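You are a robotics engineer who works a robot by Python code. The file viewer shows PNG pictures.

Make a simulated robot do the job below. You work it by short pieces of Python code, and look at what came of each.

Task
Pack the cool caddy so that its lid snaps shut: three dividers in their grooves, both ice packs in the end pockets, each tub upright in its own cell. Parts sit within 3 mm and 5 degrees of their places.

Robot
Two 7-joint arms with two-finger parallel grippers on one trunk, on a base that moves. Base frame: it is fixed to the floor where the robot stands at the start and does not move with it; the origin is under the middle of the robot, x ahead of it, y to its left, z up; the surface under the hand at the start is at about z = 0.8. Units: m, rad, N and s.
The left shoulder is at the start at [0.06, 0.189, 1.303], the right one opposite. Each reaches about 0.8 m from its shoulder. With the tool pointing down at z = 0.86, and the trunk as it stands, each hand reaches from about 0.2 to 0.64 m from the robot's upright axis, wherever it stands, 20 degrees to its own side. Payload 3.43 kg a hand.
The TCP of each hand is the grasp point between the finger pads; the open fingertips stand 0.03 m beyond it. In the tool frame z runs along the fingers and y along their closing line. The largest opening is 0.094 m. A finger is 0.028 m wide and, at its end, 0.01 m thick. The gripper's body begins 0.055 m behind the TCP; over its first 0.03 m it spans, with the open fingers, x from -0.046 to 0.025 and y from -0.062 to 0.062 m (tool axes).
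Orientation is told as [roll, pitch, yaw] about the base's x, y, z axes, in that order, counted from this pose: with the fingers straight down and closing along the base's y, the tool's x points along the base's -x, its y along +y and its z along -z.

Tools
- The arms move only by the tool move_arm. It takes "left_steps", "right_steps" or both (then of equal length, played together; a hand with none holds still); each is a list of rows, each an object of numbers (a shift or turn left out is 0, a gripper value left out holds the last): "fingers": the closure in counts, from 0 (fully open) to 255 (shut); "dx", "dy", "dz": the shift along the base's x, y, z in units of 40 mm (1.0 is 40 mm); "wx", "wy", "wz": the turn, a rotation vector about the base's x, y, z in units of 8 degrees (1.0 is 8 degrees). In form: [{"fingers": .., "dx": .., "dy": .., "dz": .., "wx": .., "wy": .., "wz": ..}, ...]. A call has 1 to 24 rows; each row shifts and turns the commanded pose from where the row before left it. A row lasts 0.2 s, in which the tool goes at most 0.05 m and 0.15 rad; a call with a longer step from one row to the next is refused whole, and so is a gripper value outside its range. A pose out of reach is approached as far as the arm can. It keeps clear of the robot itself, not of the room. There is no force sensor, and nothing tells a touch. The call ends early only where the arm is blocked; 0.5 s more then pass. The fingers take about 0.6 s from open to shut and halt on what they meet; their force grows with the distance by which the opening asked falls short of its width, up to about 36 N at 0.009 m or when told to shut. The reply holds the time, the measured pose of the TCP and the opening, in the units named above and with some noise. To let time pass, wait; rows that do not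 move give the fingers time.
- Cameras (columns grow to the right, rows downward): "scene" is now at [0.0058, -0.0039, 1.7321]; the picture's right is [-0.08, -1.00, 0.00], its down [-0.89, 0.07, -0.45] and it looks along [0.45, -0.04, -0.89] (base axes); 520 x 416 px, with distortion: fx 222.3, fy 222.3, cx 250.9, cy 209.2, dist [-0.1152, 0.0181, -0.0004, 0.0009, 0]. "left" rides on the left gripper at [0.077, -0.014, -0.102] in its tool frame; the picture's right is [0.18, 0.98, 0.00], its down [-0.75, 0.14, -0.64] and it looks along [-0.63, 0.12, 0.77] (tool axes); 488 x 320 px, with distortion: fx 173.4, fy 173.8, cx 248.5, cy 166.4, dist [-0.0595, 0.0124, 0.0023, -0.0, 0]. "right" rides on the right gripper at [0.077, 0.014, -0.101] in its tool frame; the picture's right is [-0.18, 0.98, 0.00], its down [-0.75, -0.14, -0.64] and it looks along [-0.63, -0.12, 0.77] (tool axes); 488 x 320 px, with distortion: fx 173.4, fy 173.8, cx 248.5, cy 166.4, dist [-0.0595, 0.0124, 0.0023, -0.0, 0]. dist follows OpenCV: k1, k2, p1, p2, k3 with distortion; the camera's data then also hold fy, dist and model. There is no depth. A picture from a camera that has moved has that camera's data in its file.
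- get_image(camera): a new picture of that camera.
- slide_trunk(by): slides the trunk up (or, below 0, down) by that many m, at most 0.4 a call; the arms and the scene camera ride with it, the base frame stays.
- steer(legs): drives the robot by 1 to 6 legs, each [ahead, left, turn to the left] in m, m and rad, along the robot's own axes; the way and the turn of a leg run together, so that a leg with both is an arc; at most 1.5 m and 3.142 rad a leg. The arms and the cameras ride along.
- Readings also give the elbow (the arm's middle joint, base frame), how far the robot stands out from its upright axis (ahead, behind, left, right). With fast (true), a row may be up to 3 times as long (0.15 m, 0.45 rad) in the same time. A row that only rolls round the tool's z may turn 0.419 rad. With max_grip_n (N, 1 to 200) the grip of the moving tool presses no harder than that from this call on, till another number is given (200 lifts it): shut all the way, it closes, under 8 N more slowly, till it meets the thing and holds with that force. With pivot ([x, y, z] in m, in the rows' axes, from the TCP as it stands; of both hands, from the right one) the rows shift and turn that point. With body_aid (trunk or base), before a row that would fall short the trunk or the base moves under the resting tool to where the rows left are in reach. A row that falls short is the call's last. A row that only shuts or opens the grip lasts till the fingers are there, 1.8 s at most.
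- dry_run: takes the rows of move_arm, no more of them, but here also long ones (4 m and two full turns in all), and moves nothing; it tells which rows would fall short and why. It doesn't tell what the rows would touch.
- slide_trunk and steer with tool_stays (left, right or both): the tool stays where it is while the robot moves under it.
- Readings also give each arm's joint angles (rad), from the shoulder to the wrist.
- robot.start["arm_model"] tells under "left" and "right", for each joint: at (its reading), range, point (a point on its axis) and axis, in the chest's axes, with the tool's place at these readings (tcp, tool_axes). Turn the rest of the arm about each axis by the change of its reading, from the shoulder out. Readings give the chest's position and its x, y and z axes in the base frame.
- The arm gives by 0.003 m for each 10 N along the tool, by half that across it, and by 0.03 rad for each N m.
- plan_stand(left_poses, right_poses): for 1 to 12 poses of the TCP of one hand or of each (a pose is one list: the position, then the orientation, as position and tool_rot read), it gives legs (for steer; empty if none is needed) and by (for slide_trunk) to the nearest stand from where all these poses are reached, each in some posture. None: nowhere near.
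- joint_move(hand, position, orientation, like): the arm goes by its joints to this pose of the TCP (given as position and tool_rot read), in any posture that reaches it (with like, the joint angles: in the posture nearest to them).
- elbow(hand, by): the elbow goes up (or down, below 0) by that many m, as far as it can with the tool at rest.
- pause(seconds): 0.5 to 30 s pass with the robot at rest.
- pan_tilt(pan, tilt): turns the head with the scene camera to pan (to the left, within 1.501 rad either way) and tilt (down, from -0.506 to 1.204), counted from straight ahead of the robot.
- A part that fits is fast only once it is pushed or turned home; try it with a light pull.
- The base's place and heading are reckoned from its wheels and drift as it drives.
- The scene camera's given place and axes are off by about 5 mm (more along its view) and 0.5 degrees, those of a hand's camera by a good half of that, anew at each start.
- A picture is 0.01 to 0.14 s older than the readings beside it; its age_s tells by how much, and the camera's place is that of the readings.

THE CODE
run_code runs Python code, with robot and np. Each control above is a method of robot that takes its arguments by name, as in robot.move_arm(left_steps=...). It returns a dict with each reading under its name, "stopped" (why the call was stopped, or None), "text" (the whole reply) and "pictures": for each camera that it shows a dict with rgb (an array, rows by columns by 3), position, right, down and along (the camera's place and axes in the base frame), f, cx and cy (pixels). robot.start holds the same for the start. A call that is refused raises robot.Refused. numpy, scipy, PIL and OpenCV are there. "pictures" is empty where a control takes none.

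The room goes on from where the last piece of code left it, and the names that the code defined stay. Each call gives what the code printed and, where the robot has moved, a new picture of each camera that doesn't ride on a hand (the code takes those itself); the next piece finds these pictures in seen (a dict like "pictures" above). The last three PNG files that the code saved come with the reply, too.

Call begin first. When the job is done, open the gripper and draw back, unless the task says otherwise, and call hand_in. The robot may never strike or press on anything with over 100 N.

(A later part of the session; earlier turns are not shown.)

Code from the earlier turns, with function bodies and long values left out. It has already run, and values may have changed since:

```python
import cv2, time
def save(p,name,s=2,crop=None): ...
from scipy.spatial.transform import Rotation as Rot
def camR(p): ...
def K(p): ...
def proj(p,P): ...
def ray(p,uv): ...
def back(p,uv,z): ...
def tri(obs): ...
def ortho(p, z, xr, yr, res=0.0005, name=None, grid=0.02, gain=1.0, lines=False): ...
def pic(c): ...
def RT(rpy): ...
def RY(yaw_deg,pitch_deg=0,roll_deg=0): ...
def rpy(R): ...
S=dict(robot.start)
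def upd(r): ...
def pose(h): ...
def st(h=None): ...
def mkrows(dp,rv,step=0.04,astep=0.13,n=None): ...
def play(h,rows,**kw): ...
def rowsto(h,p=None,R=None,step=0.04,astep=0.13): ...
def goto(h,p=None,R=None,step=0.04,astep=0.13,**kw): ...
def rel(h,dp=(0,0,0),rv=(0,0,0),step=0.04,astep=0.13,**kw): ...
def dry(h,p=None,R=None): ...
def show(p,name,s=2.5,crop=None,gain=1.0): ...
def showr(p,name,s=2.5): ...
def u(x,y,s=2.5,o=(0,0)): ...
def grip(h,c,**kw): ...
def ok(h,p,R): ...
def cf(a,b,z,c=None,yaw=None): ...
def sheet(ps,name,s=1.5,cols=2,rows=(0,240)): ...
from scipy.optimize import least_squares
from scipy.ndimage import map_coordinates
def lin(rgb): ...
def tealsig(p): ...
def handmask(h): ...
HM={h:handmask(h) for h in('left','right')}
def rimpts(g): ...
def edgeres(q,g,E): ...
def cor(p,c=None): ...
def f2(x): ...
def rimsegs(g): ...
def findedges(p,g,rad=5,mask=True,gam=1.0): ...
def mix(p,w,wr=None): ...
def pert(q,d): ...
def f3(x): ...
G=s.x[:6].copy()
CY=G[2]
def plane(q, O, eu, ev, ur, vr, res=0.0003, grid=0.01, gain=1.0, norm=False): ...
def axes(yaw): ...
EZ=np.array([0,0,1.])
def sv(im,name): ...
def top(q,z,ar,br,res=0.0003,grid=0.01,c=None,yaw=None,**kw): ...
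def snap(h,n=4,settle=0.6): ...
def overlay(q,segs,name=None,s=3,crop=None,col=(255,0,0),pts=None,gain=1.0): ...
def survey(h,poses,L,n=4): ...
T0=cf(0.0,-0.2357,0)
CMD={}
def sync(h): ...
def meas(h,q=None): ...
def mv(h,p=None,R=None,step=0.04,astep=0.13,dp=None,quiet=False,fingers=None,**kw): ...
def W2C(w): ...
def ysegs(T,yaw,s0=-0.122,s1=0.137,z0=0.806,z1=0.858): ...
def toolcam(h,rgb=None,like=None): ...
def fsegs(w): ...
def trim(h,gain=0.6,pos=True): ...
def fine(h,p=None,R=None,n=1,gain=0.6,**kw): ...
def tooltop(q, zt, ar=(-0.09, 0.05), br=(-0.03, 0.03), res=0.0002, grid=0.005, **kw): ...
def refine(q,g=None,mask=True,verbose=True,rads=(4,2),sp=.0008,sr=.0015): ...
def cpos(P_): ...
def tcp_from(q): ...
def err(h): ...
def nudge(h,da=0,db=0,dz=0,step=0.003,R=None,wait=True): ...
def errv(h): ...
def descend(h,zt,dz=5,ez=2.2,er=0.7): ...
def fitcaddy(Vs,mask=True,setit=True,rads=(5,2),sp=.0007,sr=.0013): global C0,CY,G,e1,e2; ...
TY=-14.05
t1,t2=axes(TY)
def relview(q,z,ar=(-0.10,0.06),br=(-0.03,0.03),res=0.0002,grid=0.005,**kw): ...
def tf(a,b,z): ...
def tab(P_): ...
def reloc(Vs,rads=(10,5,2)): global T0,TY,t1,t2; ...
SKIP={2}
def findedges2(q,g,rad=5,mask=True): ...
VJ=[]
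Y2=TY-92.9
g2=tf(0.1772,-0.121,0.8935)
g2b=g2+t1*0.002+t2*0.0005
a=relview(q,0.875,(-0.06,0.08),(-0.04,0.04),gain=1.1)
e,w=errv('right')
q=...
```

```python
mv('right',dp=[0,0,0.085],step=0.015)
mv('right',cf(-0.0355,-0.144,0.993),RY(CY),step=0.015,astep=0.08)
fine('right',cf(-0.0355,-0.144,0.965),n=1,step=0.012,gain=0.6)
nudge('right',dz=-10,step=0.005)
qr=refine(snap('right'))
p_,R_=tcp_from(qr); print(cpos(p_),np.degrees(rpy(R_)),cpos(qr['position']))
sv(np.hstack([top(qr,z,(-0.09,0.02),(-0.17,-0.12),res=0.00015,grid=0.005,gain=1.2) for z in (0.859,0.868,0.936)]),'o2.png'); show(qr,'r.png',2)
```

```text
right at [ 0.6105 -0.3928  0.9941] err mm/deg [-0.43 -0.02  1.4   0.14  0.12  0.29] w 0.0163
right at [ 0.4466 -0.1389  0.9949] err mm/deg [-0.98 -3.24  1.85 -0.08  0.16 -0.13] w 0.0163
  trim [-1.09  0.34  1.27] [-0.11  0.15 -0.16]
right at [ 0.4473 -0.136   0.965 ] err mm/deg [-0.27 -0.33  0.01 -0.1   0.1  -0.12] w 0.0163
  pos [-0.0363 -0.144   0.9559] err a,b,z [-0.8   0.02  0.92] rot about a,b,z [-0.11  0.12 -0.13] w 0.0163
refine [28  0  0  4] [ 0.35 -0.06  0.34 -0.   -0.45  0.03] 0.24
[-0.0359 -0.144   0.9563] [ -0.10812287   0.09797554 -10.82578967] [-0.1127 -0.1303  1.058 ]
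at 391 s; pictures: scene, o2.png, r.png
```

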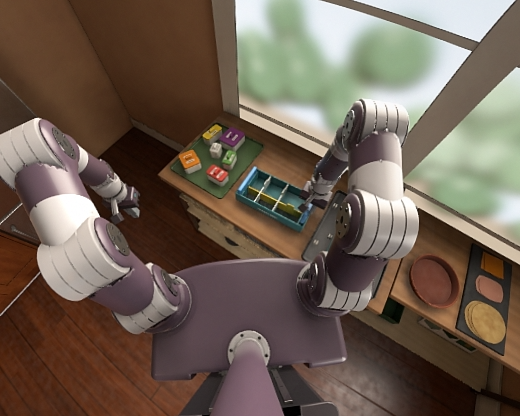

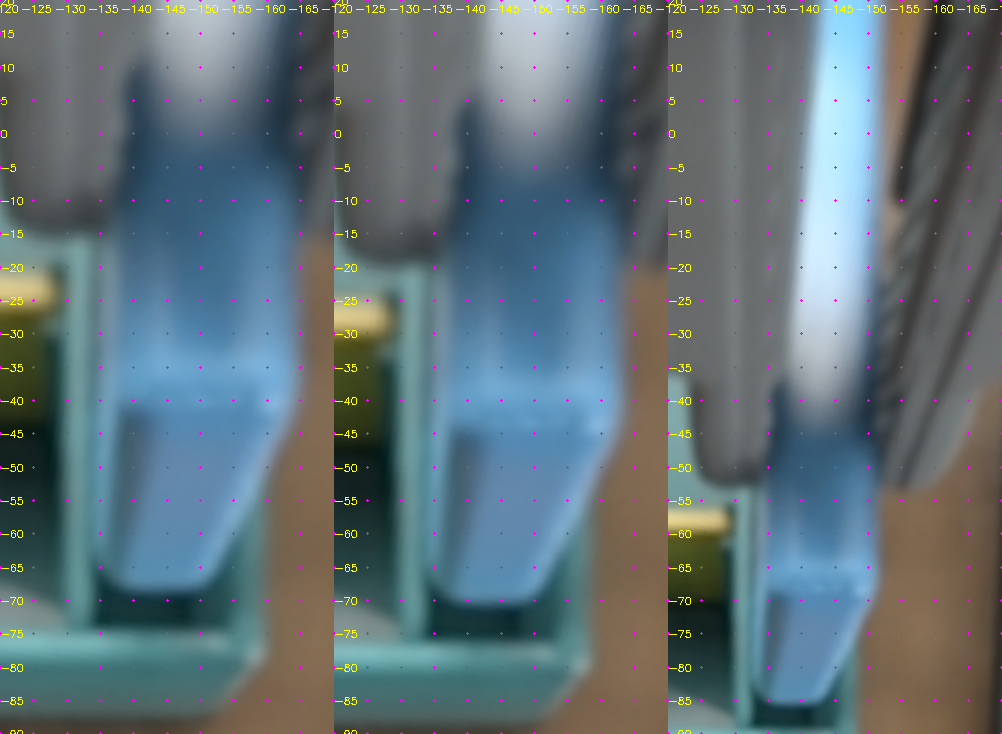

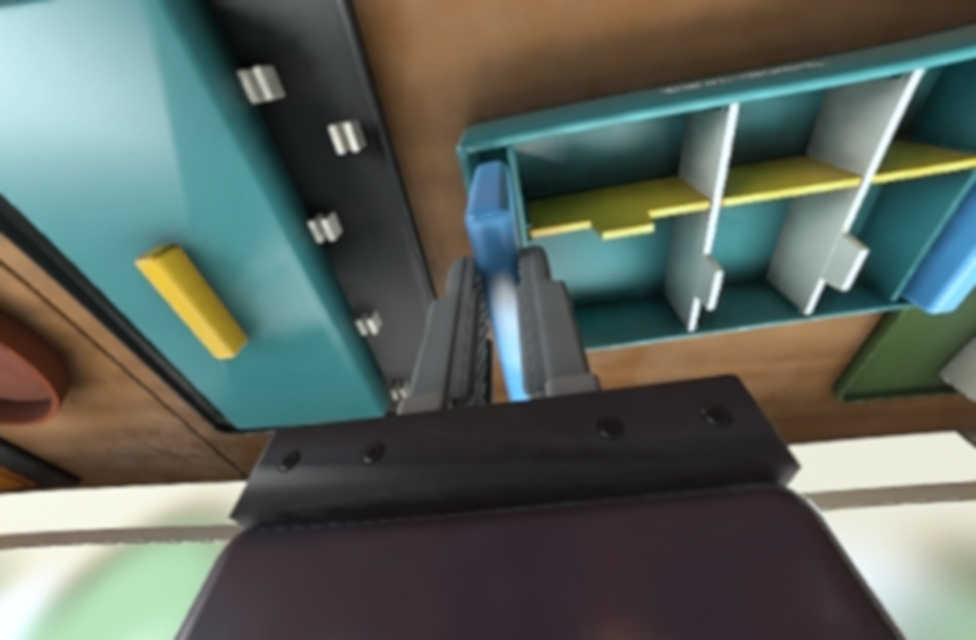

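```python
nudge('right',db=-1.4,dz=-3)
qr=refine(snap('right')); a=top(qr,0.865,(-0.09,0.02),(-0.17,-0.12),res=0.00015,grid=0.005,gain=1.2)
if descend('right',0.936,4,ez=2.8):
    if descend('right',0.900,8,ez=3.2): descend('right',0.888,2,ez=3.0,er=1.0)
qr=refine(snap('right'));b=top(qr,0.875,(-0.09,0.02),(-0.17,-0.12),res=0.00015,grid=0.005,gain=1.2)
sv(np.hstack([a,b]),'o1.png')
show(qr,'r.png',2)
```

```text
pos [-0.0343 -0.1457  0.9521] err a,b,z [ 1.24 -0.31  0.09] rot about a,b,z [-0.1   0.1  -0.16] w 0.0163
refine [28  0  0  4] [-0.09 -0.1  -0.05  0.1   0.09 -0.07] 0.38
  pos [-0.036  -0.1462  0.9492] err a,b,z [-0.52 -0.82  1.19] rot about a,b,z [-0.12  0.1  -0.17] w 0.0163
  pos [-0.0351 -0.146   0.9449] err a,b,z [ 0.36 -0.65  0.86] rot about a,b,z [-0.12  0.11 -0.15] w 0.0163
  pos [-0.0349 -0.146   0.9431] err a,b,z [ 0.62 -0.6   3.07] rot about a,b,z [-0.09  0.08  0.07] w 0.0163
contact
refine [27  0  0  3] [-0.97  0.05 -1.04  0.15  1.   -0.01] 0.16
at 398 s; pictures: scene, o1.png, r.png
```

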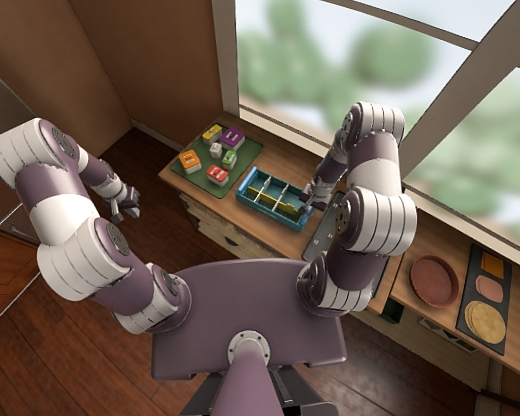

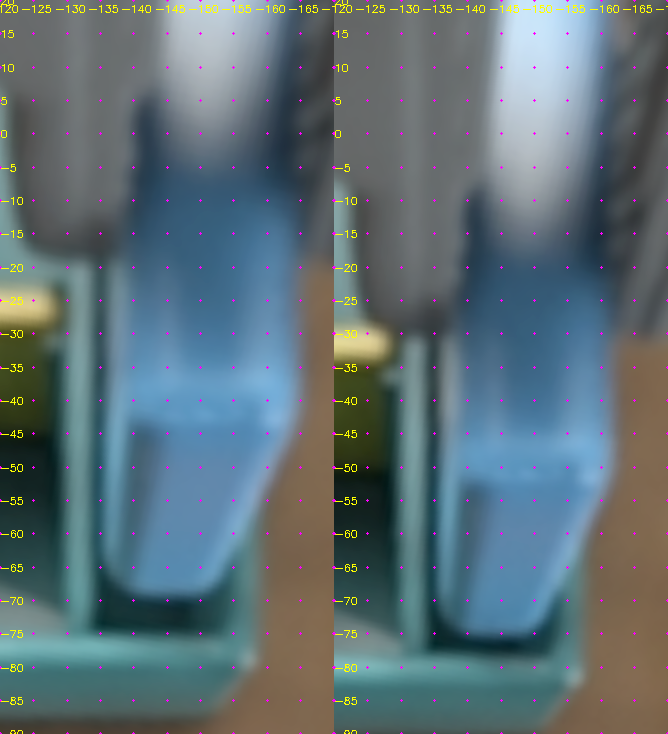

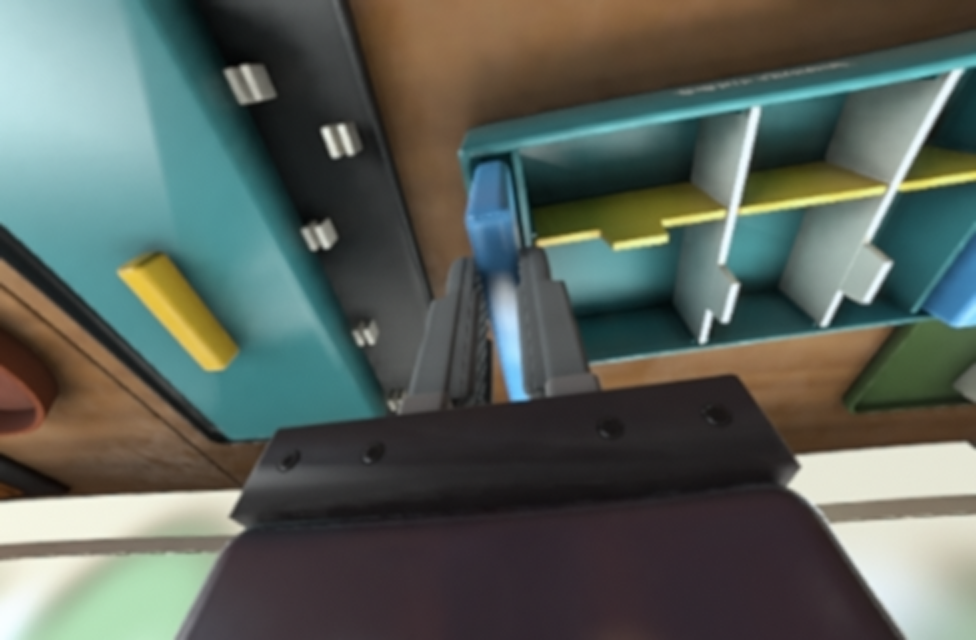

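```python
nudge('right',db=0.5,dz=-2.5)
if descend('right',0.930,3,ez=3.8):
    if descend('right',0.900,8,ez=3.8): descend('right',0.886,2,ez=3.8,er=1.0)
qr=refine(snap('right'));b=top(qr,0.875,(-0.09,0.02),(-0.17,-0.12),res=0.00015,grid=0.005,gain=1.2)
sv(b,'o1.png')
show(qr,'r.png',2)
```

```text
pos [-0.0354 -0.1456  0.9377] err a,b,z [ 0.12 -0.71  0.18] rot about a,b,z [-0.12  0.12  0.04] w 0.0163
  pos [-0.0355 -0.146   0.9356] err a,b,z [-0.01 -1.06  1.08] rot about a,b,z [-0.07  0.11  0.07] w 0.0163
  pos [-0.0358 -0.1455  0.9319] err a,b,z [-0.27 -0.64  0.35] rot about a,b,z [-0.1   0.12  0.06] w 0.0163
  pos [-0.0358 -0.1458  0.9315] err a,b,z [-0.32 -0.87  1.53] rot about a,b,z [-0.09  0.12  0.06] w 0.0163
  pos [-0.0352 -0.1453  0.9225] err a,b,z [ 0.28 -0.43  0.53] rot about a,b,z [-0.08  0.12  0.06] w 0.0163
  pos [-0.0344 -0.1462  0.9151] err a,b,z [ 1.11 -1.34  1.08] rot about a,b,z [-0.11  0.07  0.05] w 0.0163
  pos [-0.0357 -0.1456  0.9068] err a,b,z [-0.21 -0.75  0.83] rot about a,b,z [-0.    0.1   0.23] w 0.0163
  pos [-0.0346 -0.1458  0.8998] err a,b,z [ 0.86 -0.89 -0.17] rot about a,b,z [-0.1   0.08  0.07] w 0.0163
  pos [-0.0352 -0.1454  0.8987] err a,b,z [ 0.29 -0.48  0.67] rot about a,b,z [-0.12  0.08  0.05] w 0.0163
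  pos [-0.036  -0.1464  0.8966] err a,b,z [-0.5  -1.49  0.58] rot about a,b,z [-0.01  0.1   0.2 ] w 0.0163
  pos [-0.0344 -0.1463  0.8951] err a,b,z [ 1.05 -1.45  1.14] rot about a,b,z [ 0.01 -0.01  0.17] w 0.0163
  pos [-0.0357 -0.146   0.8942] err a,b,z [-0.16 -1.07  2.21] rot about a,b,z [ 0.03 -0.02  0.19] w 0.0163
  pos [-0.0348 -0.1456  0.8944] err a,b,z [ 0.69 -0.7   4.4 ] rot about a,b,z [-0.1   0.01  0.22] w 0.0163
contact
refine [12  0  0  3] [-0.33 -0.52 -0.22 -0.22  0.34 -0.1 ] 0.21
at 414 s; pictures: scene, o1.png, r.png
```

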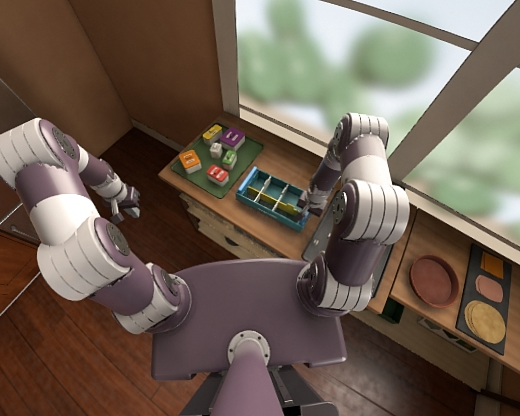

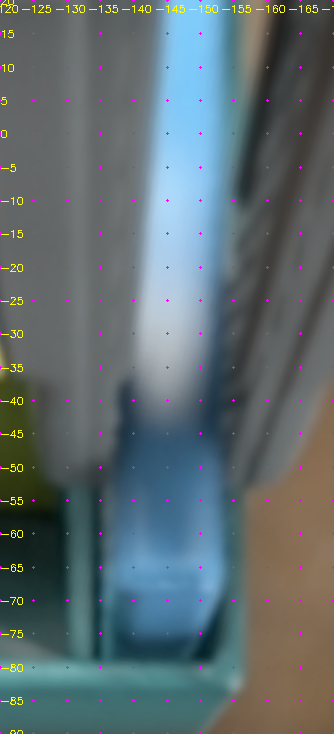

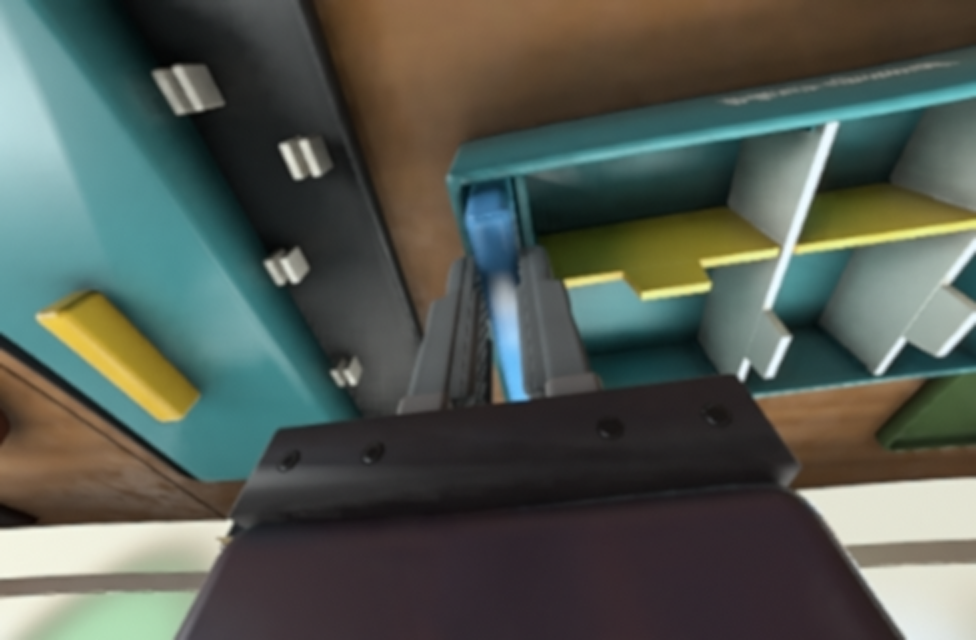

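```python
nudge('right',dz=3.5)
grip('right',W2C(0.033))
mv('right',dp=[0,0,0.04],step=0.015)
mv('right',cf(-0.05,-0.10,1.03),RY(CY+30))
grip('right',255)
r=upd(robot.steer(legs=[[0,0,-0.68],[0.0,0.235,0],[0,0,-0.436]])); print(r['stopped']); st()
print(tab(S['robot x, y, heading'][:2]+[0]))
sync('left');sync('right')
```

```text
pos [-0.034  -0.1451  0.8952] err a,b,z [ 1.46 -0.24  1.69] rot about a,b,z [-0.12  0.08  0.1 ] w 0.0163
right at [ 0.448  -0.1364  0.9339] err mm/deg [ 0.55  0.21  0.44 -0.1   0.07  0.07] w 0.0334
right at [ 0.4405 -0.0917  1.0305] err mm/deg [-1.03 -1.98  0.54 -0.24  0.04 -0.  ] w 0.0334
None
left [0.5755 0.2203 1.0228] [  0.11   0.23 -36.38] w 0.0 q [0.496, 0.293, 0.637, 1.735, -0.009, 0.476, -0.438]
right [ 0.2186 -0.2326  1.0309] [ -0.11   0.17 -44.63] w 0.0 q [0.094, 0.204, 0.653, 1.859, -0.005, 0.428, 0.002]
base [0.0609, 0.1754, -0.686] chest [0.0659, 0.1769, 1.2337] t 424.0 stopped None
[0.018 0.185]
at 425 s; pictures: scene
```

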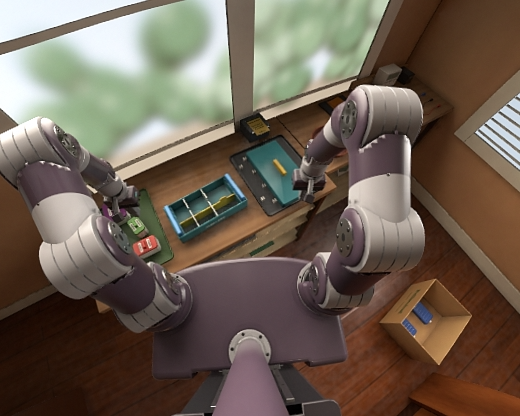

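```python
B1,B2,AL=-0.0176,0.0681,-0.0224
_rim=rimpts
def rimpts(g):
    L=_rim(g); a,b=axes(g[2]); c=np.array([g[0],g[1],0.857])
    for Bk in (B1,B2):
        for sg in (1,-1): L.append((c+b*(Bk+sg*0.0023),a,b*sg,0.146))
    return L
def findedges2(q,g,rad=5,mask=True):
    im=q['rgb']/255.; out=[]
    for k,(m,d,n,l) in enumerate(rimpts(g)):
        if k in SKIP: continue
        if (q['position']-m)@n>(-0.004 if k<4 else -0.0005): continue
        if k in(2,3) and (q['position']-m)@n<-0.05: continue
        ss=np.arange(-l/2+0.01,l/2-0.009,0.008) if k<4 else np.r_[np.arange(-0.066,-0.032,0.005),-0.012,-0.007,-0.002,0.003]
        for s in ss:
            X=m+d*s; a=proj(q,X); b=proj(q,X+d*0.002); o=proj(q,X+n*0.002)
            if not(8<a[0]<480 and 8<a[1]<312) or (mask is not False and (HM[q['hand']] if mask is True else mask)[int(a[1]),int(a[0])]): continue
            tt=(b-a)/np.linalg.norm(b-a); nn=np.array([-tt[1],tt[0]]); nn*=np.sign(nn@(o-a))
            ts=np.arange(-rad-3,rad+3.01,0.25)
            c=np.stack([np.mean([map_coordinates(im[...,ch],[a[1]+ts*nn[1]+j*tt[1],a[0]+ts*nn[0]+j*tt[0]],order=1) for j in(-1,0,1)],0) for ch in range(3)],1)
            if k>=4:
                gr=np.gradient(c[:,0]); i=np.argmin(gr[12:-12])+12; hi=c[i-8:i].max(0); lo=c[i+9:i+13].mean(0)
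                if hi[2]<0.6 or lo[0]>0.45 or lo[1]<1.15*lo[0]: continue
                w=np.clip(-gr[i-6:i+7],0,None)**2; out.append((k,a+nn*(w*ts[i-6:i+7]).sum()/w.sum())); continue
            gr=np.gradient(c[:,1]-c[:,0]); i=np.argmin(gr[12:-12])+12
            T=c[i-12:i-8].mean(0);Wd=c[i+9:i+13].mean(0)
            if T[1]<1.25*T[0] or T[2]>1.15*T[1] or Wd[0]<1.15*Wd[1] or Wd[2]<0.25*Wd[0]: continue
            al=np.linalg.lstsq(np.stack([T,Wd],1),c[i-10:i+11].T,rcond=None)[0][1]
            out.append((k,a+nn*(ts[i+10]+0.125-al.sum()*0.25)))
    return out
SKIP=set()
VC=[]
mv('left',cf(0.0,0.04,1.0),RY(CY,12)); VC.append(snap('left'))
mv('left',cf(-0.01,-0.08,0.98),RY(CY,14)); VC.append(snap('left'))
mv('left',cf(0.0,0.02,0.98),RY(CY-45,10)); VC.append(snap('left'))
mv('left',cf(0.0,0.15,0.99),RY(CY,12)); VC.append(snap('left'))
QC=reloc(VC,rads=(10,6,3,2))
overlay(QC[0],rimsegs(G),'o2.png',2.5)
sv(top(QC[3],0.857,(-0.085,0.085),(-0.165,0.165),res=0.0003,gain=1.2),'o1.png')
```

```text
left at [0.517  0.038  0.9971] err mm/deg [ 0.32 -0.53 -2.86  0.09  0.05 -0.16] w 0.0
left at [ 0.4834 -0.0758  0.9799] err mm/deg [-1.11  1.72 -0.13  0.23 -0.23 -0.28] w 0.0
left at [0.5126 0.0187 0.9783] err mm/deg [-0.35 -0.17 -1.73 -0.29  0.02 -0.28] w 0.0
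left at [0.5371 0.1453 0.9896] err mm/deg [ 0.07 -1.26 -0.41 -0.2  -0.05 -0.  ] w 0.0
caddy [  0.5086  -0.0045 -11.2461] change [-0.62 -3.68 -0.55] [[22, 38, 0, 0, 0, 10, 8], [20, 38, 0, 0, 10, 0, 10], [14, 33, 0, 0, 0, 11, 11], [35, 31, 9, 0, 0, 11, 0, 10]] 0.46
at 435 s; pictures: scene, o2.png, o1.png
```

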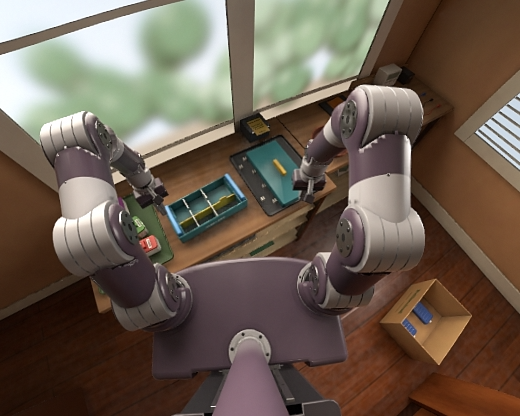

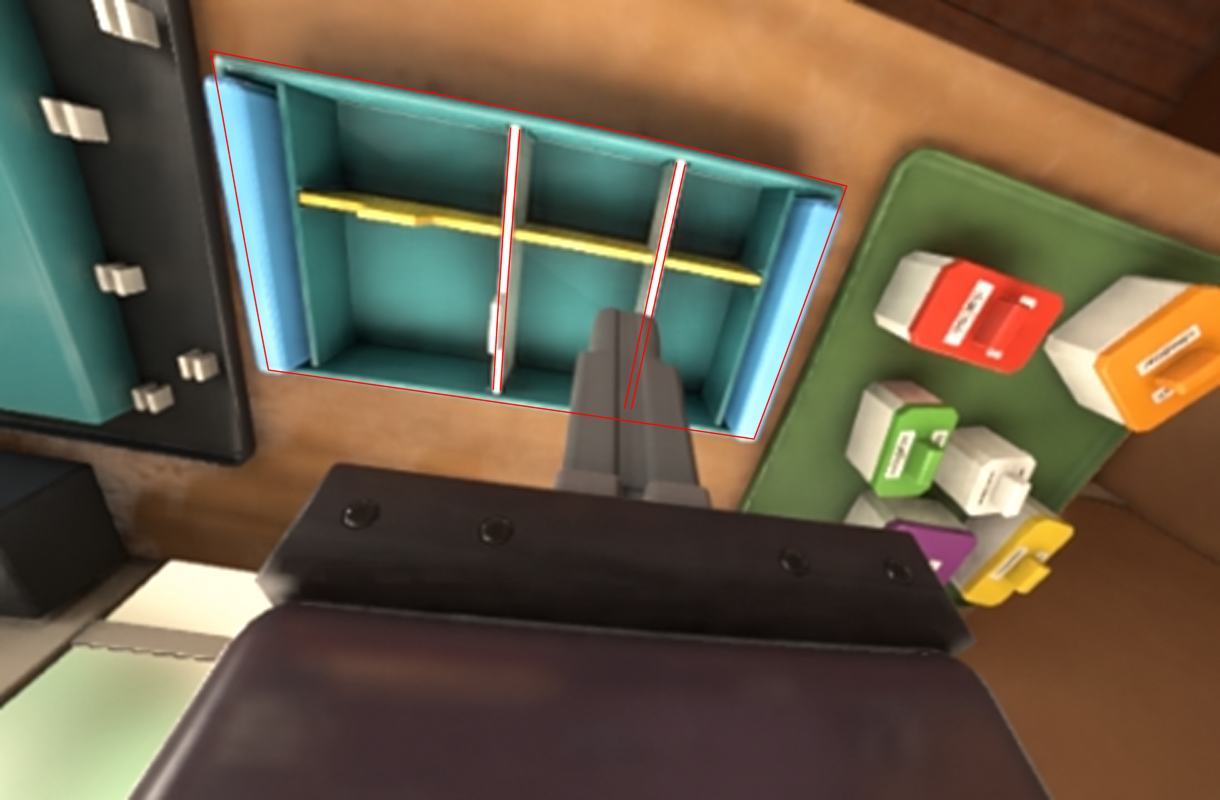

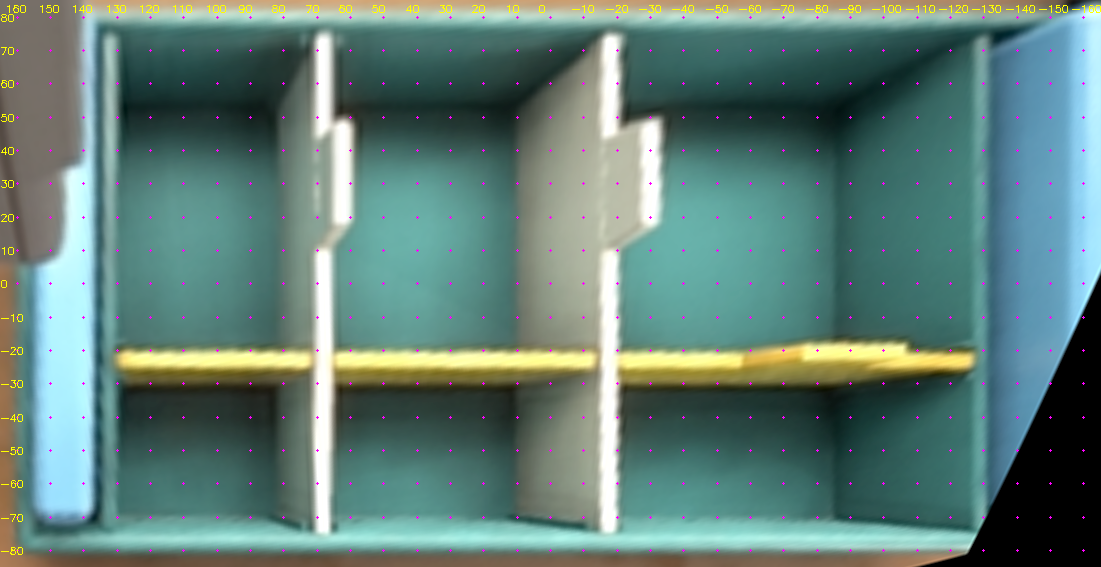

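```python
def tb(a,b,z): return t1*a+t2*b+EZ*z
VU=[]
for p_,R_ in [(tb(0.50,0.42,1.0),RY(TY,12)),(tb(0.50,0.58,1.0),RY(TY,12)),(tb(0.61,0.55,1.0),RY(TY,6)),(tb(0.62,0.44,1.0),RY(TY,6)),(tb(0.60,0.44,1.0),RY(TY-90,0,0)),(tb(0.57,0.54,1.0),RY(TY-150,0,0))]:
    o,t=ok('left',p_,R_)
    if o: mv('left',p_,R_); VU.append(snap('left'))
    else: print(t)
sheet(VU,'sh.png')
```

```text
left at [0.589  0.2833 0.9963] err mm/deg [ 1.12 -0.95 -3.72  0.02 -0.06  0.01] w 0.0
left at [0.6257 0.4366 0.9998] err mm/deg [-1.48 -2.8  -0.21  0.   -0.01  0.04] w 0.0
left at [0.7269 0.3823 1.0001] err mm/deg [ 0.45 -1.    0.12  0.16  0.08 -0.04] w 0.0
left at [0.7104 0.2722 1.0031] err mm/deg [ 1.28 -1.95  3.09  0.25  0.09 -0.05] w 0.0
left at [0.6894 0.2789 0.9996] err mm/deg [-0.29 -0.25 -0.44  0.1   0.01 -0.17] w 0.0
left hand would fall short: row 3 (row 3: joint 7 at its end (1 is at the shoulder); short by 0.006 m and 0.052 rad; no clear posture reaches the last pose from here; it does with the base 0.1 m ahead and 0.0 to the left; it does with the tool turned by [0.244, 0.07, 0.0] rad about the base axes; with body_aid the robot looks for a place from which the rows are in reach)
at 446 s; pictures: scene, sh.png
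```

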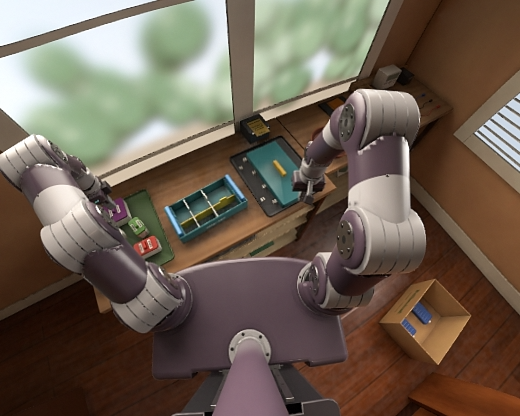

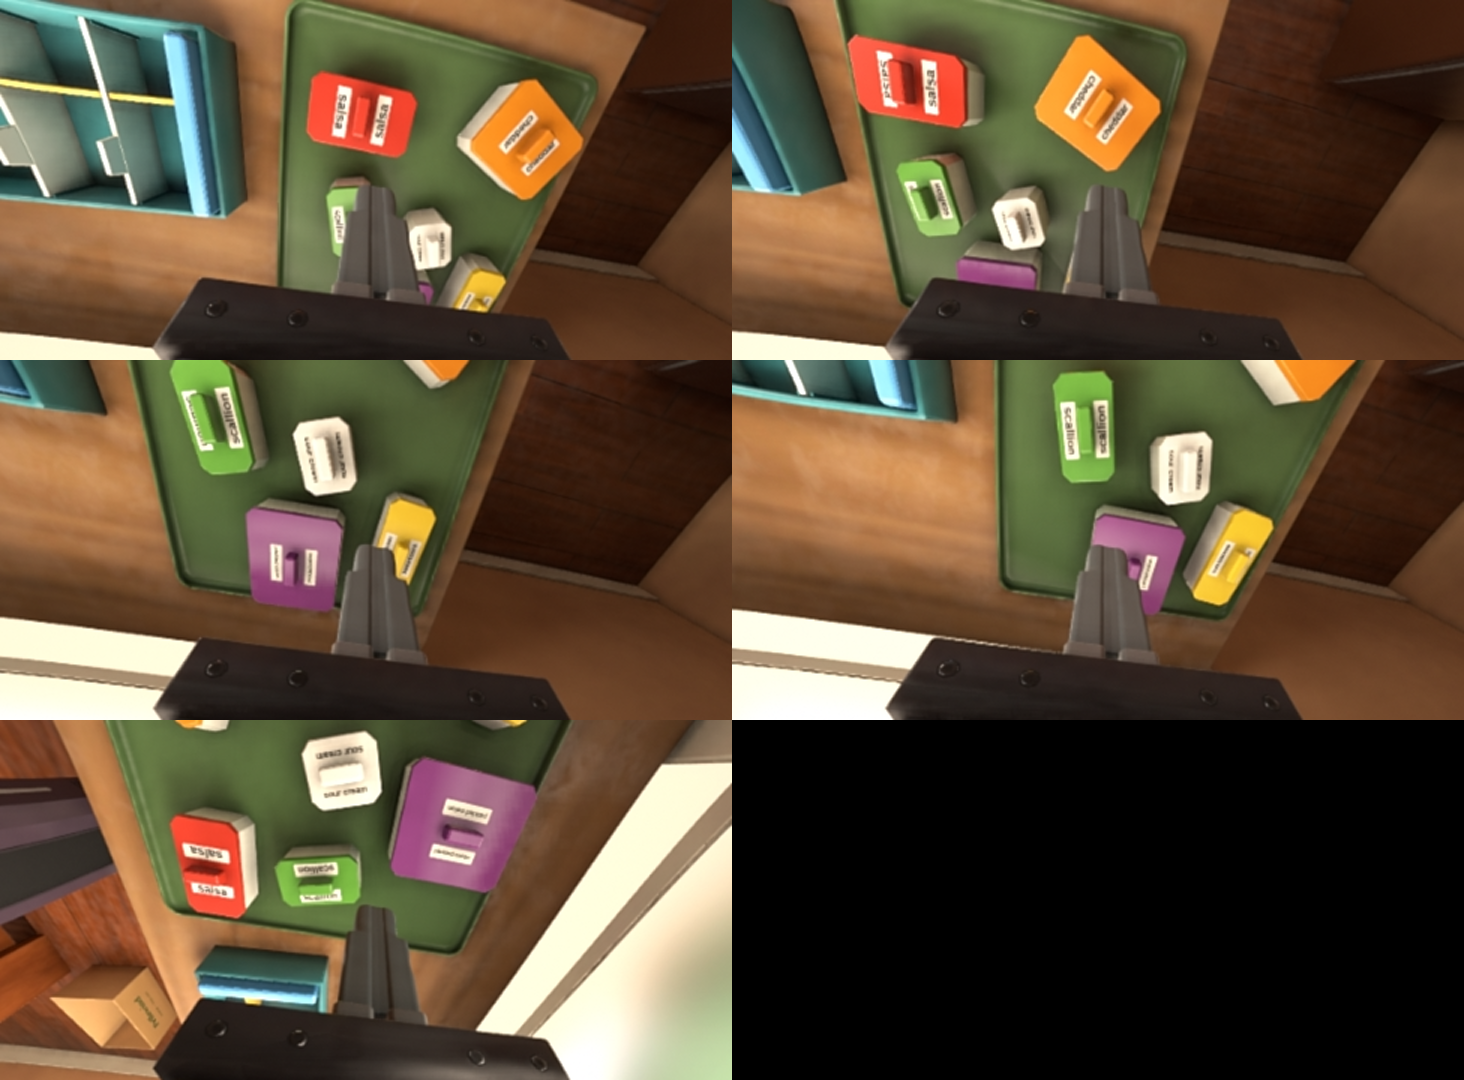

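```python
O=np.zeros(3)
sv(np.hstack([top(q,0.856,(0.36,0.70),(0.34,0.64),res=0.0006,grid=0.02,c=O,yaw=TY) for q in (VU[0],VU[1])]),'o1.png')
sv(np.hstack([top(q,0.856,(0.42,0.72),(0.34,0.64),res=0.0006,grid=0.02,c=O,yaw=TY) for q in (VU[2],VU[3],VU[4])]),'o2.png')
for q in VU: print(tab(q['position']),q['position'][2])
```

```text
[0.448 0.405] 1.1112226673082781
[0.446 0.563] 1.1144215873537648
[0.546 0.534] 1.108965390799134
[0.557 0.424] 1.1119649289078328
[0.585 0.515] 1.1016203579818988
at 446 s; pictures: o1.png, o2.png
```

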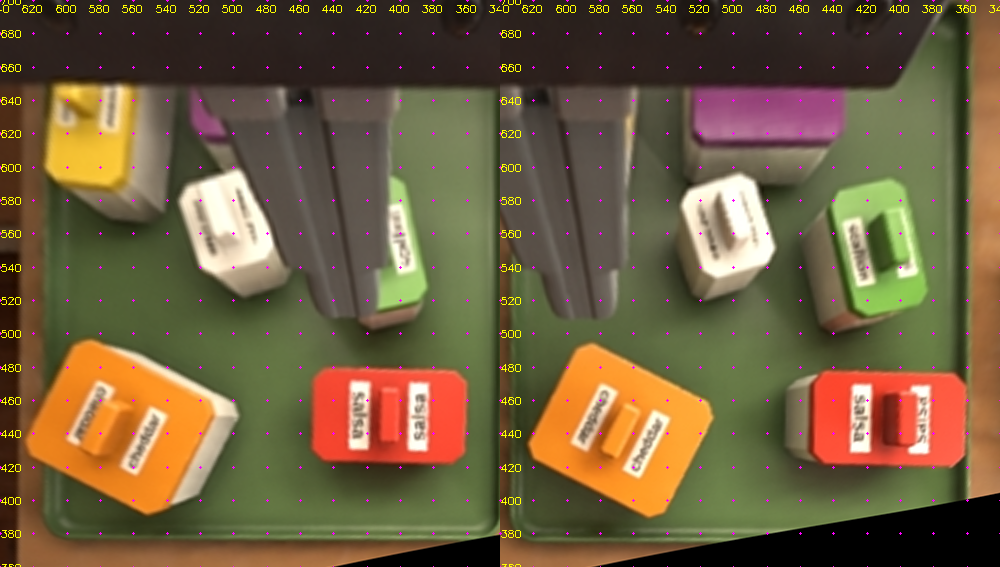

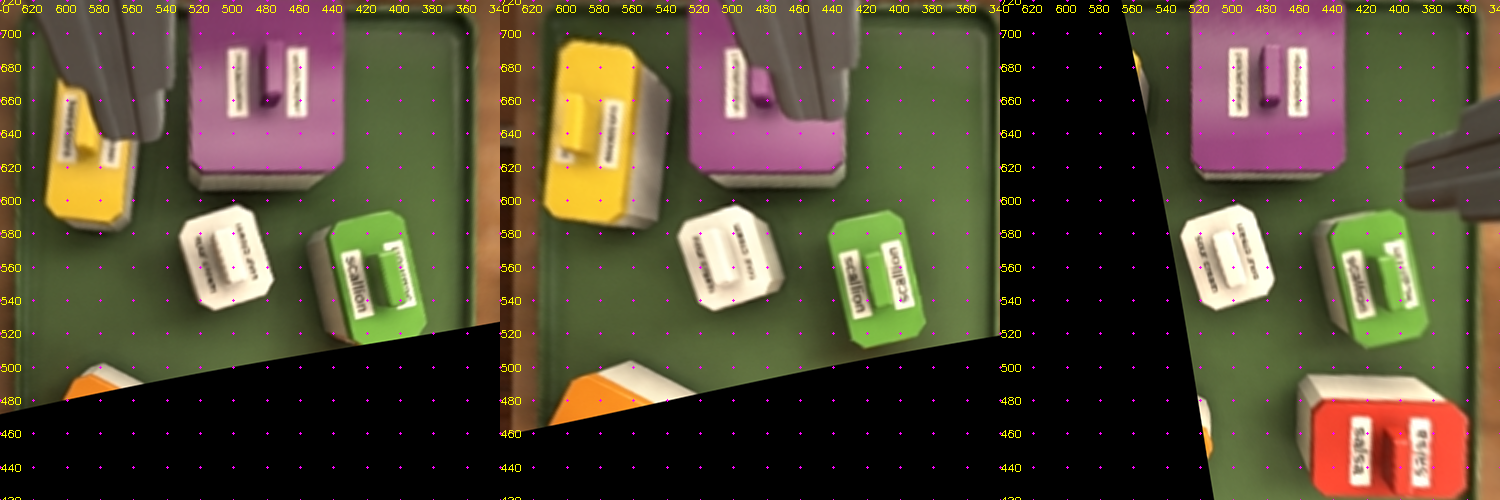

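```python
def fmask(q,w=None):
    h=q['hand']; w=q['S'][h+'_gripper_width'] if w is None else w
    m=np.zeros((320,488),np.uint8); qt=toolcam(h,like=q)
    body=[(130,180),(370,208),(400,260),(440,320),(40,320),(98,230)] if h=='left' else [(134,208),(372,182),(406,232),(460,320),(75,320),(110,258)]
    cv2.fillPoly(m,[np.array(body)],1)
    for sg in(-1,1):
        for (z0,z1,th) in((0.031,0.01,0.0105),(0.013,-0.06,0.017)):
            pts=np.array([[x,sg*(w/2+y),z] for x in(-.0145,.0145) for y in(0,th) for z in(z0,z1)])
            cv2.fillConvexPoly(m,cv2.convexHull(np.round(proj(qt,pts)).astype(np.int32)),1)
    return cv2.dilate(m,np.ones((9,9)))>0
def lidlines(x,z):
    a,b=axes(x[2]); c=np.array([x[0],x[1],z])
    return [(c+a*x[3]/2,b,a,x[4]),(c-a*x[3]/2,b,-a,x[4]),(c+b*x[4]/2,a,b,x[3]),(c-b*x[4]/2,a,-b,x[3])]
def lidedges(q,x,z,rad,mask,anyside=False,cut=0.009):
    im=q['rgb']/255.; out=[]
    for k,(m,d,n,l) in enumerate(lidlines(x,z)):
        if (q['position']-m)@n>0.002 and not anyside: continue
        for s in np.arange(-l/2+cut,l/2-cut+1e-4,0.003):
            X=m+d*s; a=proj(q,X); b=proj(q,X+d*0.002); o=proj(q,X+n*0.002)
            if not(7<a[0]<480 and 7<a[1]<312) or mask[int(a[1]),int(a[0])]: continue
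            tt=(b-a)/np.linalg.norm(b-a); nn=np.array([-tt[1],tt[0]]); nn*=np.sign(nn@(o-a))
            ts=np.arange(-rad-3,rad+3.01,0.25)
            c=np.stack([np.mean([map_coordinates(im[...,ch],[a[1]+ts*nn[1]+j*tt[1],a[0]+ts*nn[0]+j*tt[0]],order=1,mode='nearest') for j in(-1,0,1)],0) for ch in range(3)],1)
            dc=c[:5].mean(0)-c[-5:].mean(0)
            if np.linalg.norm(dc)<0.1: continue
            gr=np.gradient(c@dc/np.linalg.norm(dc)); i=np.argmin(gr[12:-12])+12
            w=np.clip(-gr[i-6:i+7],0,None)**2; out.append((k,a+nn*(w*ts[i-6:i+7]).sum()/w.sum()))
    return out
def lidres(q,x,z,E):
    ks=np.array([e[0] for e in E]); d=ray(q,np.array([e[1] for e in E])); res=np.zeros(len(E))
    for k,(m,dd,n,l) in enumerate(lidlines(x,z)):
        N=np.cross(m-q['position'],dd); N/=np.linalg.norm(N); N*=np.sign(N@n); res[ks==k]=d[ks==k]@N*173
    return res
def fitlid(qs,x0,z=0.856,free=True,rads=(5,3,2),verbose=True,anyside=False,cut=0.009):
    x=np.array(x0,float); x0=x.copy(); ms=[fmask(q) for q in qs]
    for rad in rads:
        Es=[lidedges(q,x,z,rad,m,anyside,cut) for q,m in zip(qs,ms)]
        def ff(y): return np.concatenate([lidres(q,y,z,E) for q,E in zip(qs,Es) if E]+[(y-x0)/np.array([.02,.02,20]+([.01,.01] if free else [1e-5,1e-5]))])
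        s=least_squares(ff,x,loss='soft_l1',f_scale=0.3,x_scale=[.001,.001,1,.001,.001]); x=s.x
    if verbose: print('lid',np.round(x,4),[np.bincount([e[0] for e in E],minlength=4).tolist() for E in Es],np.std(s.fun).round(2))
    return x
def lidsegs(x,z): return [(m-d*l/2,m+d*l/2) for m,d,n,l in lidlines(x,z)]
def mk(a,b,yaw,La,Lb): p=tb(a,b,0); return [p[0],p[1],TY+yaw,La,Lb]
# yaw = direction of the fin; La = size along the fin
TUB={'red':mk(0.451,0.407,0,0.057,0.092),'orange':mk(0.443,0.568,-26,0.079,0.092),'green':mk(0.553,0.414,14,0.078,0.047),'white':mk(0.566,0.505,15,0.057,0.047),'yellow':mk(0.641,0.585,-6,0.107,0.047),'purple':mk(0.671,0.480,0,0.107,0.092)}
VIEW={'red':[0],'orange':[1],'green':[3,2,1],'white':[4,2,3],'yellow':[2,3],'purple':[2,4,3]}
for k in TUB: print(k,end=' '); TUB[k]=fitlid([VU[i] for i in VIEW[k]],TUB[k])
sg=sum([lidsegs(x,0.856) for x in TUB.values()],[])
sv(np.hstack([overlay(VU[1],sg,None,3,(60,0,320,200),col=(0,0,255)),overlay(VU[2],sg,None,3,(80,0,320,200),col=(0,0,255))]),'o1.png')
```

```text
red lid [  0.537    0.2834 -15.5111   0.056    0.0919] [[25, 25, 13, 13]] 0.08
orange lid [  0.5681   0.4417 -41.3218   0.0779   0.0918] [[25, 25, 21, 21]] 0.06
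green lid [ 0.6375  0.2649 -1.4622  0.0775  0.04  ] [[8, 8, 20, 20], [8, 0, 0, 20], [8, 0, 0, 20]] 0.93
white lid [0.6723 0.3497 3.4974 0.0565 0.0464] [[10, 10, 12, 13], [10, 10, 0, 13], [10, 0, 13, 0]] 0.3
yellow lid [  0.765    0.41   -19.4918   0.107    0.047 ] [[0, 0, 16, 0], [10, 0, 30, 0]] 0.2
purple lid [  0.7677   0.3002 -14.2651   0.1069   0.092 ] [[25, 0, 0, 30], [25, 0, 30, 30], [0, 0, 28, 0]] 0.32
at 446 s; pictures: o1.png
```

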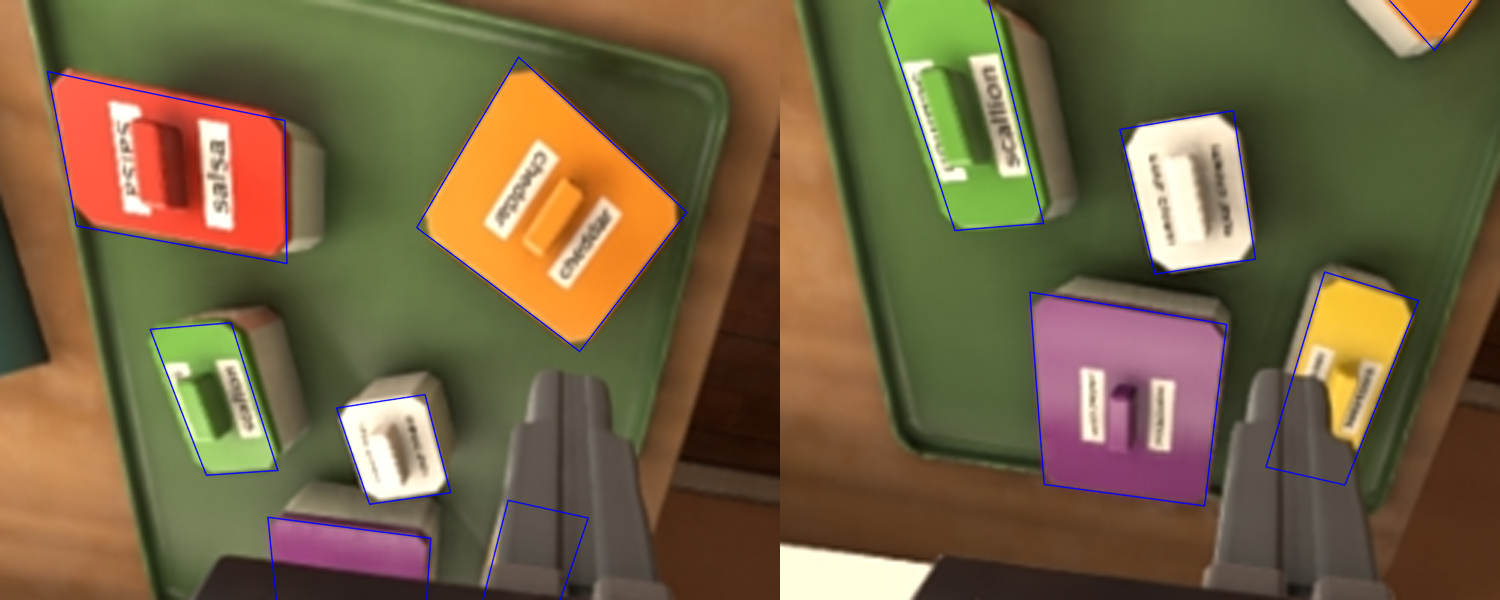

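```python
DIM={'red':(0.0562,0.0918),'orange':(0.0779,0.0918),'green':(0.0779,0.0465),'white':(0.0562,0.0465),'yellow':(0.1066,0.0465),'purple':(0.1066,0.0918)}
g_=np.array(mk(0.553,0.4135,13,*DIM['green'])); TUB['green']=fitlid([VU[3],VU[2]],g_,free=False,rads=(2,1.5))
for k in TUB: TUB[k][3:]=DIM[k]
CELL={'red':(0.027,0.0999),'orange':(0.027,0.0252),'purple':(0.027,-0.0746),'white':(-0.0493,0.0999),'green':(-0.0493,0.0252),'yellow':(-0.0493,-0.0746)}
ZL=0.856; h='left'
def yaw_of(R): return np.degrees(np.arctan2(R[1,1],R[0,1]))-90
def wrap(a): return (a+180)%360-180
def lookrel(k,z=ZL,x0=None,rads=(3,2),img=None):
    q=snap('left'); p_,R_=tcp_from(q); x0=TUB[k] if x0 is None else x0
    x=fitlid([q],x0,z,free=False,rads=rads); a,b=axes(yaw_of(R_)); d=np.r_[x[:2],0]-p_
    print('  lid rel tool: fwd %.2f left %.2f yaw %.2f  tcp z %.4f'%(d@a*1000,d@b*1000,wrap(x[2]-yaw_of(R_)),p_[2]))
    return q,x,np.r_[d[:2],0],wrap(x[2]-yaw_of(R_)),p_
def approach(k):
    x=TUB[k]; c=np.r_[x[:2],0]
    mv('left',c+EZ*0.98,RY(x[2]),fingers=W2C(0.026))
    mv('left',c+EZ*0.925,step=0.025)
    q,x,d,dy,p_=lookrel(k); TUB[k]=x
    a=overlay(q,lidsegs(x,ZL),None,3,(130,0,370,210),col=(0,0,255))
    pc,Rc=CMD['left']; ez=p_[2]-pc[2]
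    mv('left',np.r_[pc[:2]+d[:2],0.897-0.6*ez],Rot.from_euler('z',dy,degrees=True).as_matrix()@Rc,step=0.012)
    q,x,d,dy,p_=lookrel(k); TUB[k]=x
    b=overlay(q,lidsegs(x,ZL),None,3,(130,0,370,210),col=(0,0,255))
    sv(np.hstack([a,b]),'o1.png')
    return q,d,dy,p_
mv('left',tb(0.52,0.42,1.0),RY(TY))
fine('left',tb(0.46,0.41,0.99),RY(TY),n=1,gain=0.6)
q,d,dy,p_=approach('red')
sv(np.hstack([relview(q,z,(-0.05,0.05),(-0.05,0.05)) for z in (0.856,0.874)]),'o2.png')
```

```text
lid [ 0.6376  0.2656 -1.3605  0.0779  0.0465] [[10, 10, 20, 20], [10, 0, 0, 20]] 0.16
left at [0.6073 0.2777 1.0009] err mm/deg [ 0.01 -1.67  0.87 -0.1  -0.01 -0.17] w 0.0
  trim [-2.85 -2.43  0.89] [-0.07 -0.02 -0.24]
left at [0.5456 0.2842 0.9911] err mm/deg [-1.02 -0.21  1.1  -0.12 -0.   -0.27] w 0.0
left at [0.5367 0.2843 0.98  ] err mm/deg [-0.33  0.97 -0.02 -0.03  0.11 -0.03] w 0.0262
left at [0.5388 0.2845 0.9251] err mm/deg [ 1.78  1.09  0.14 -0.02  0.21 -0.01] w 0.0262
lid [  0.5358   0.2835 -14.6135   0.0562   0.0918] [[7, 0, 11, 13]] 0.13
  lid rel tool: fwd -2.60 left -1.58 yaw 0.97  tcp z 0.9254
left at [0.5351 0.2838 0.8964] err mm/deg [ 0.96  1.25 -0.39  0.25  0.06  0.12] w 0.0262
lid [  0.5348   0.2836 -14.7329   0.0562   0.0918] [[6, 0, 6, 13]] 0.35
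  lid rel tool: fwd -0.25 left -0.21 yaw -0.30  tcp z 0.8965
at 456 s; pictures: scene, o1.png, o2.png
```

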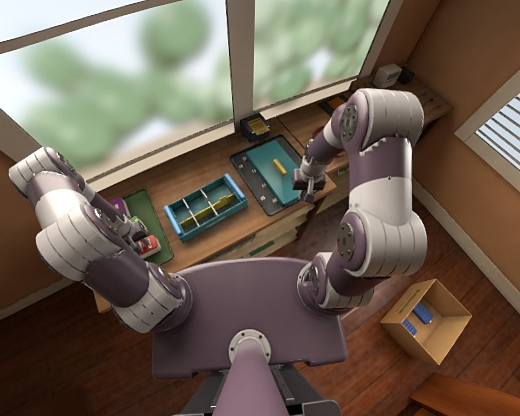

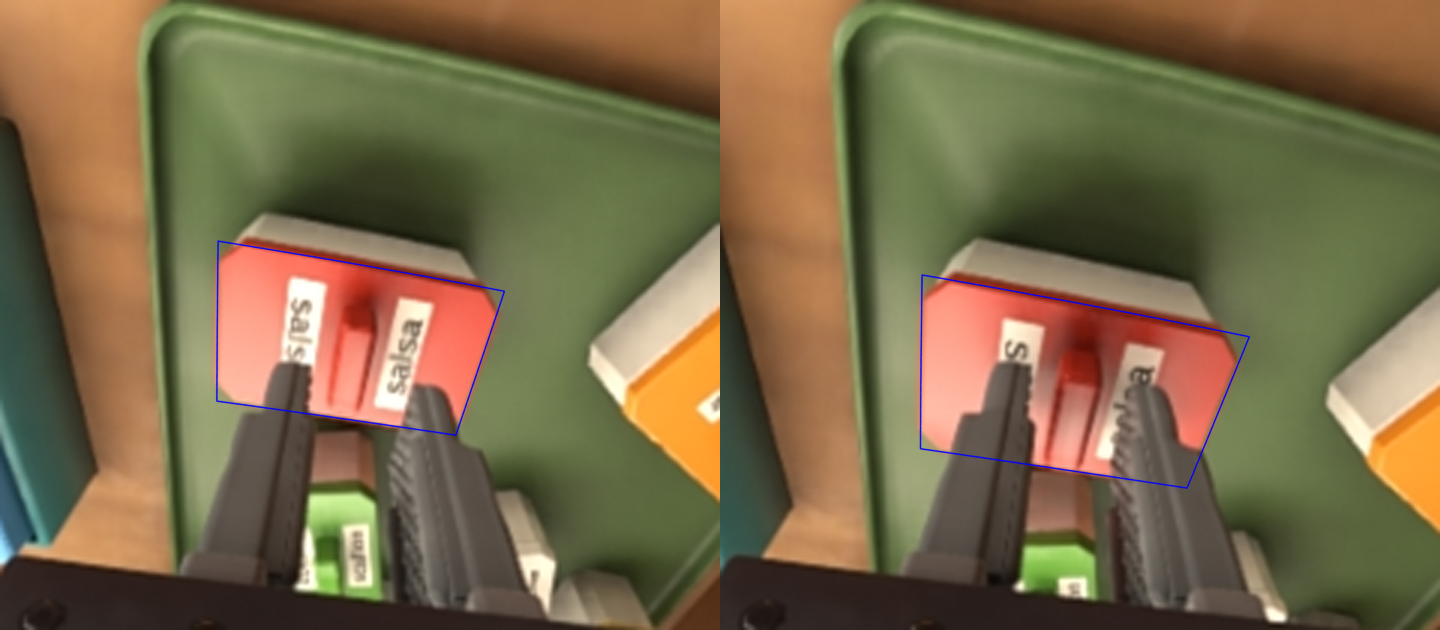

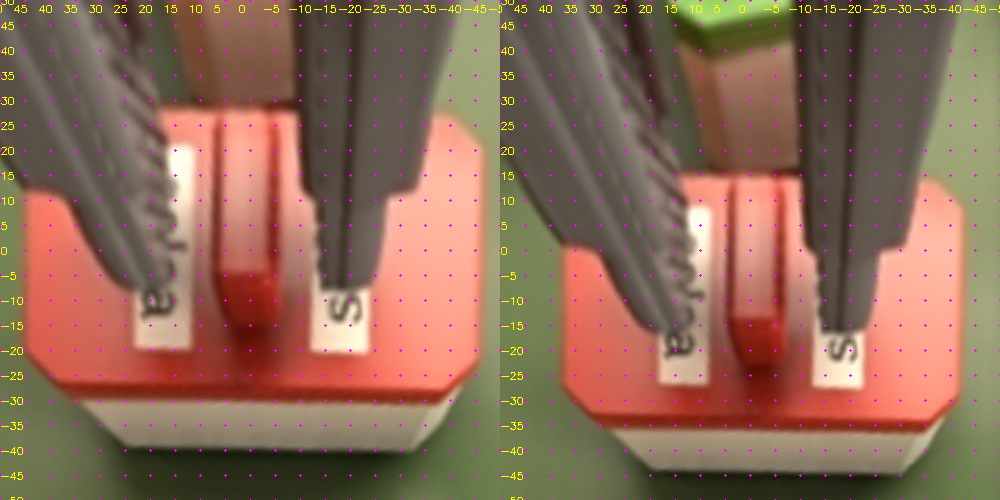

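```python
HAND={}
def grab(k,d,dy,p_,zt=0.888):
    pc,Rc=CMD['left']; ez=p_[2]-pc[2]
    mv('left',np.r_[pc[:2]+0.8*d[:2],zt-0.7*ez],Rot.from_euler('z',0.5*dy,degrees=True).as_matrix()@Rc,step=0.005)
    grip('left',W2C(0.016)); grip('left',255); print('width',S['left_gripper_width'])
    q,x,d,dy,p_=lookrel(k,ZL)
    a=relview(q,ZL,(-0.06,0.06),(-0.055,0.055))
    HAND[k]=dict(dz=p_[2]-ZL,x=x)
    mv('left',dp=[0,0,0.015],step=0.006)
    mv('left',dp=[0,0,0.08],step=0.02)
    q=snap('left'); p2,R2=tcp_from(q)
    b=relview(q,p2[2]-HAND[k]['dz'],(-0.06,0.06),(-0.055,0.055))
    sv(np.hstack([a,b]),'o1.png')
ZL=0.855
grab('red',d,dy,p_)
```

```text
left at [0.534  0.284  0.8874] err mm/deg [ 0.13  1.53 -0.73  0.31  0.06  0.26] w 0.0262
width 0.0112
lid [  0.5371   0.2831 -15.9378   0.0562   0.0918] [[2, 0, 10, 13]] 0.15
  lid rel tool: fwd 3.72 left -0.06 yaw -1.08  tcp z 0.8889
left at [0.5353 0.2826 0.9033] err mm/deg [ 1.46  0.12  0.14  0.11 -0.04 -0.06] w 0.0111
left at [0.5376 0.282  0.9849] err mm/deg [ 3.72 -0.41  1.68  0.06  0.06 -0.14] w 0.0111
at 462 s; pictures: scene, o1.png
```

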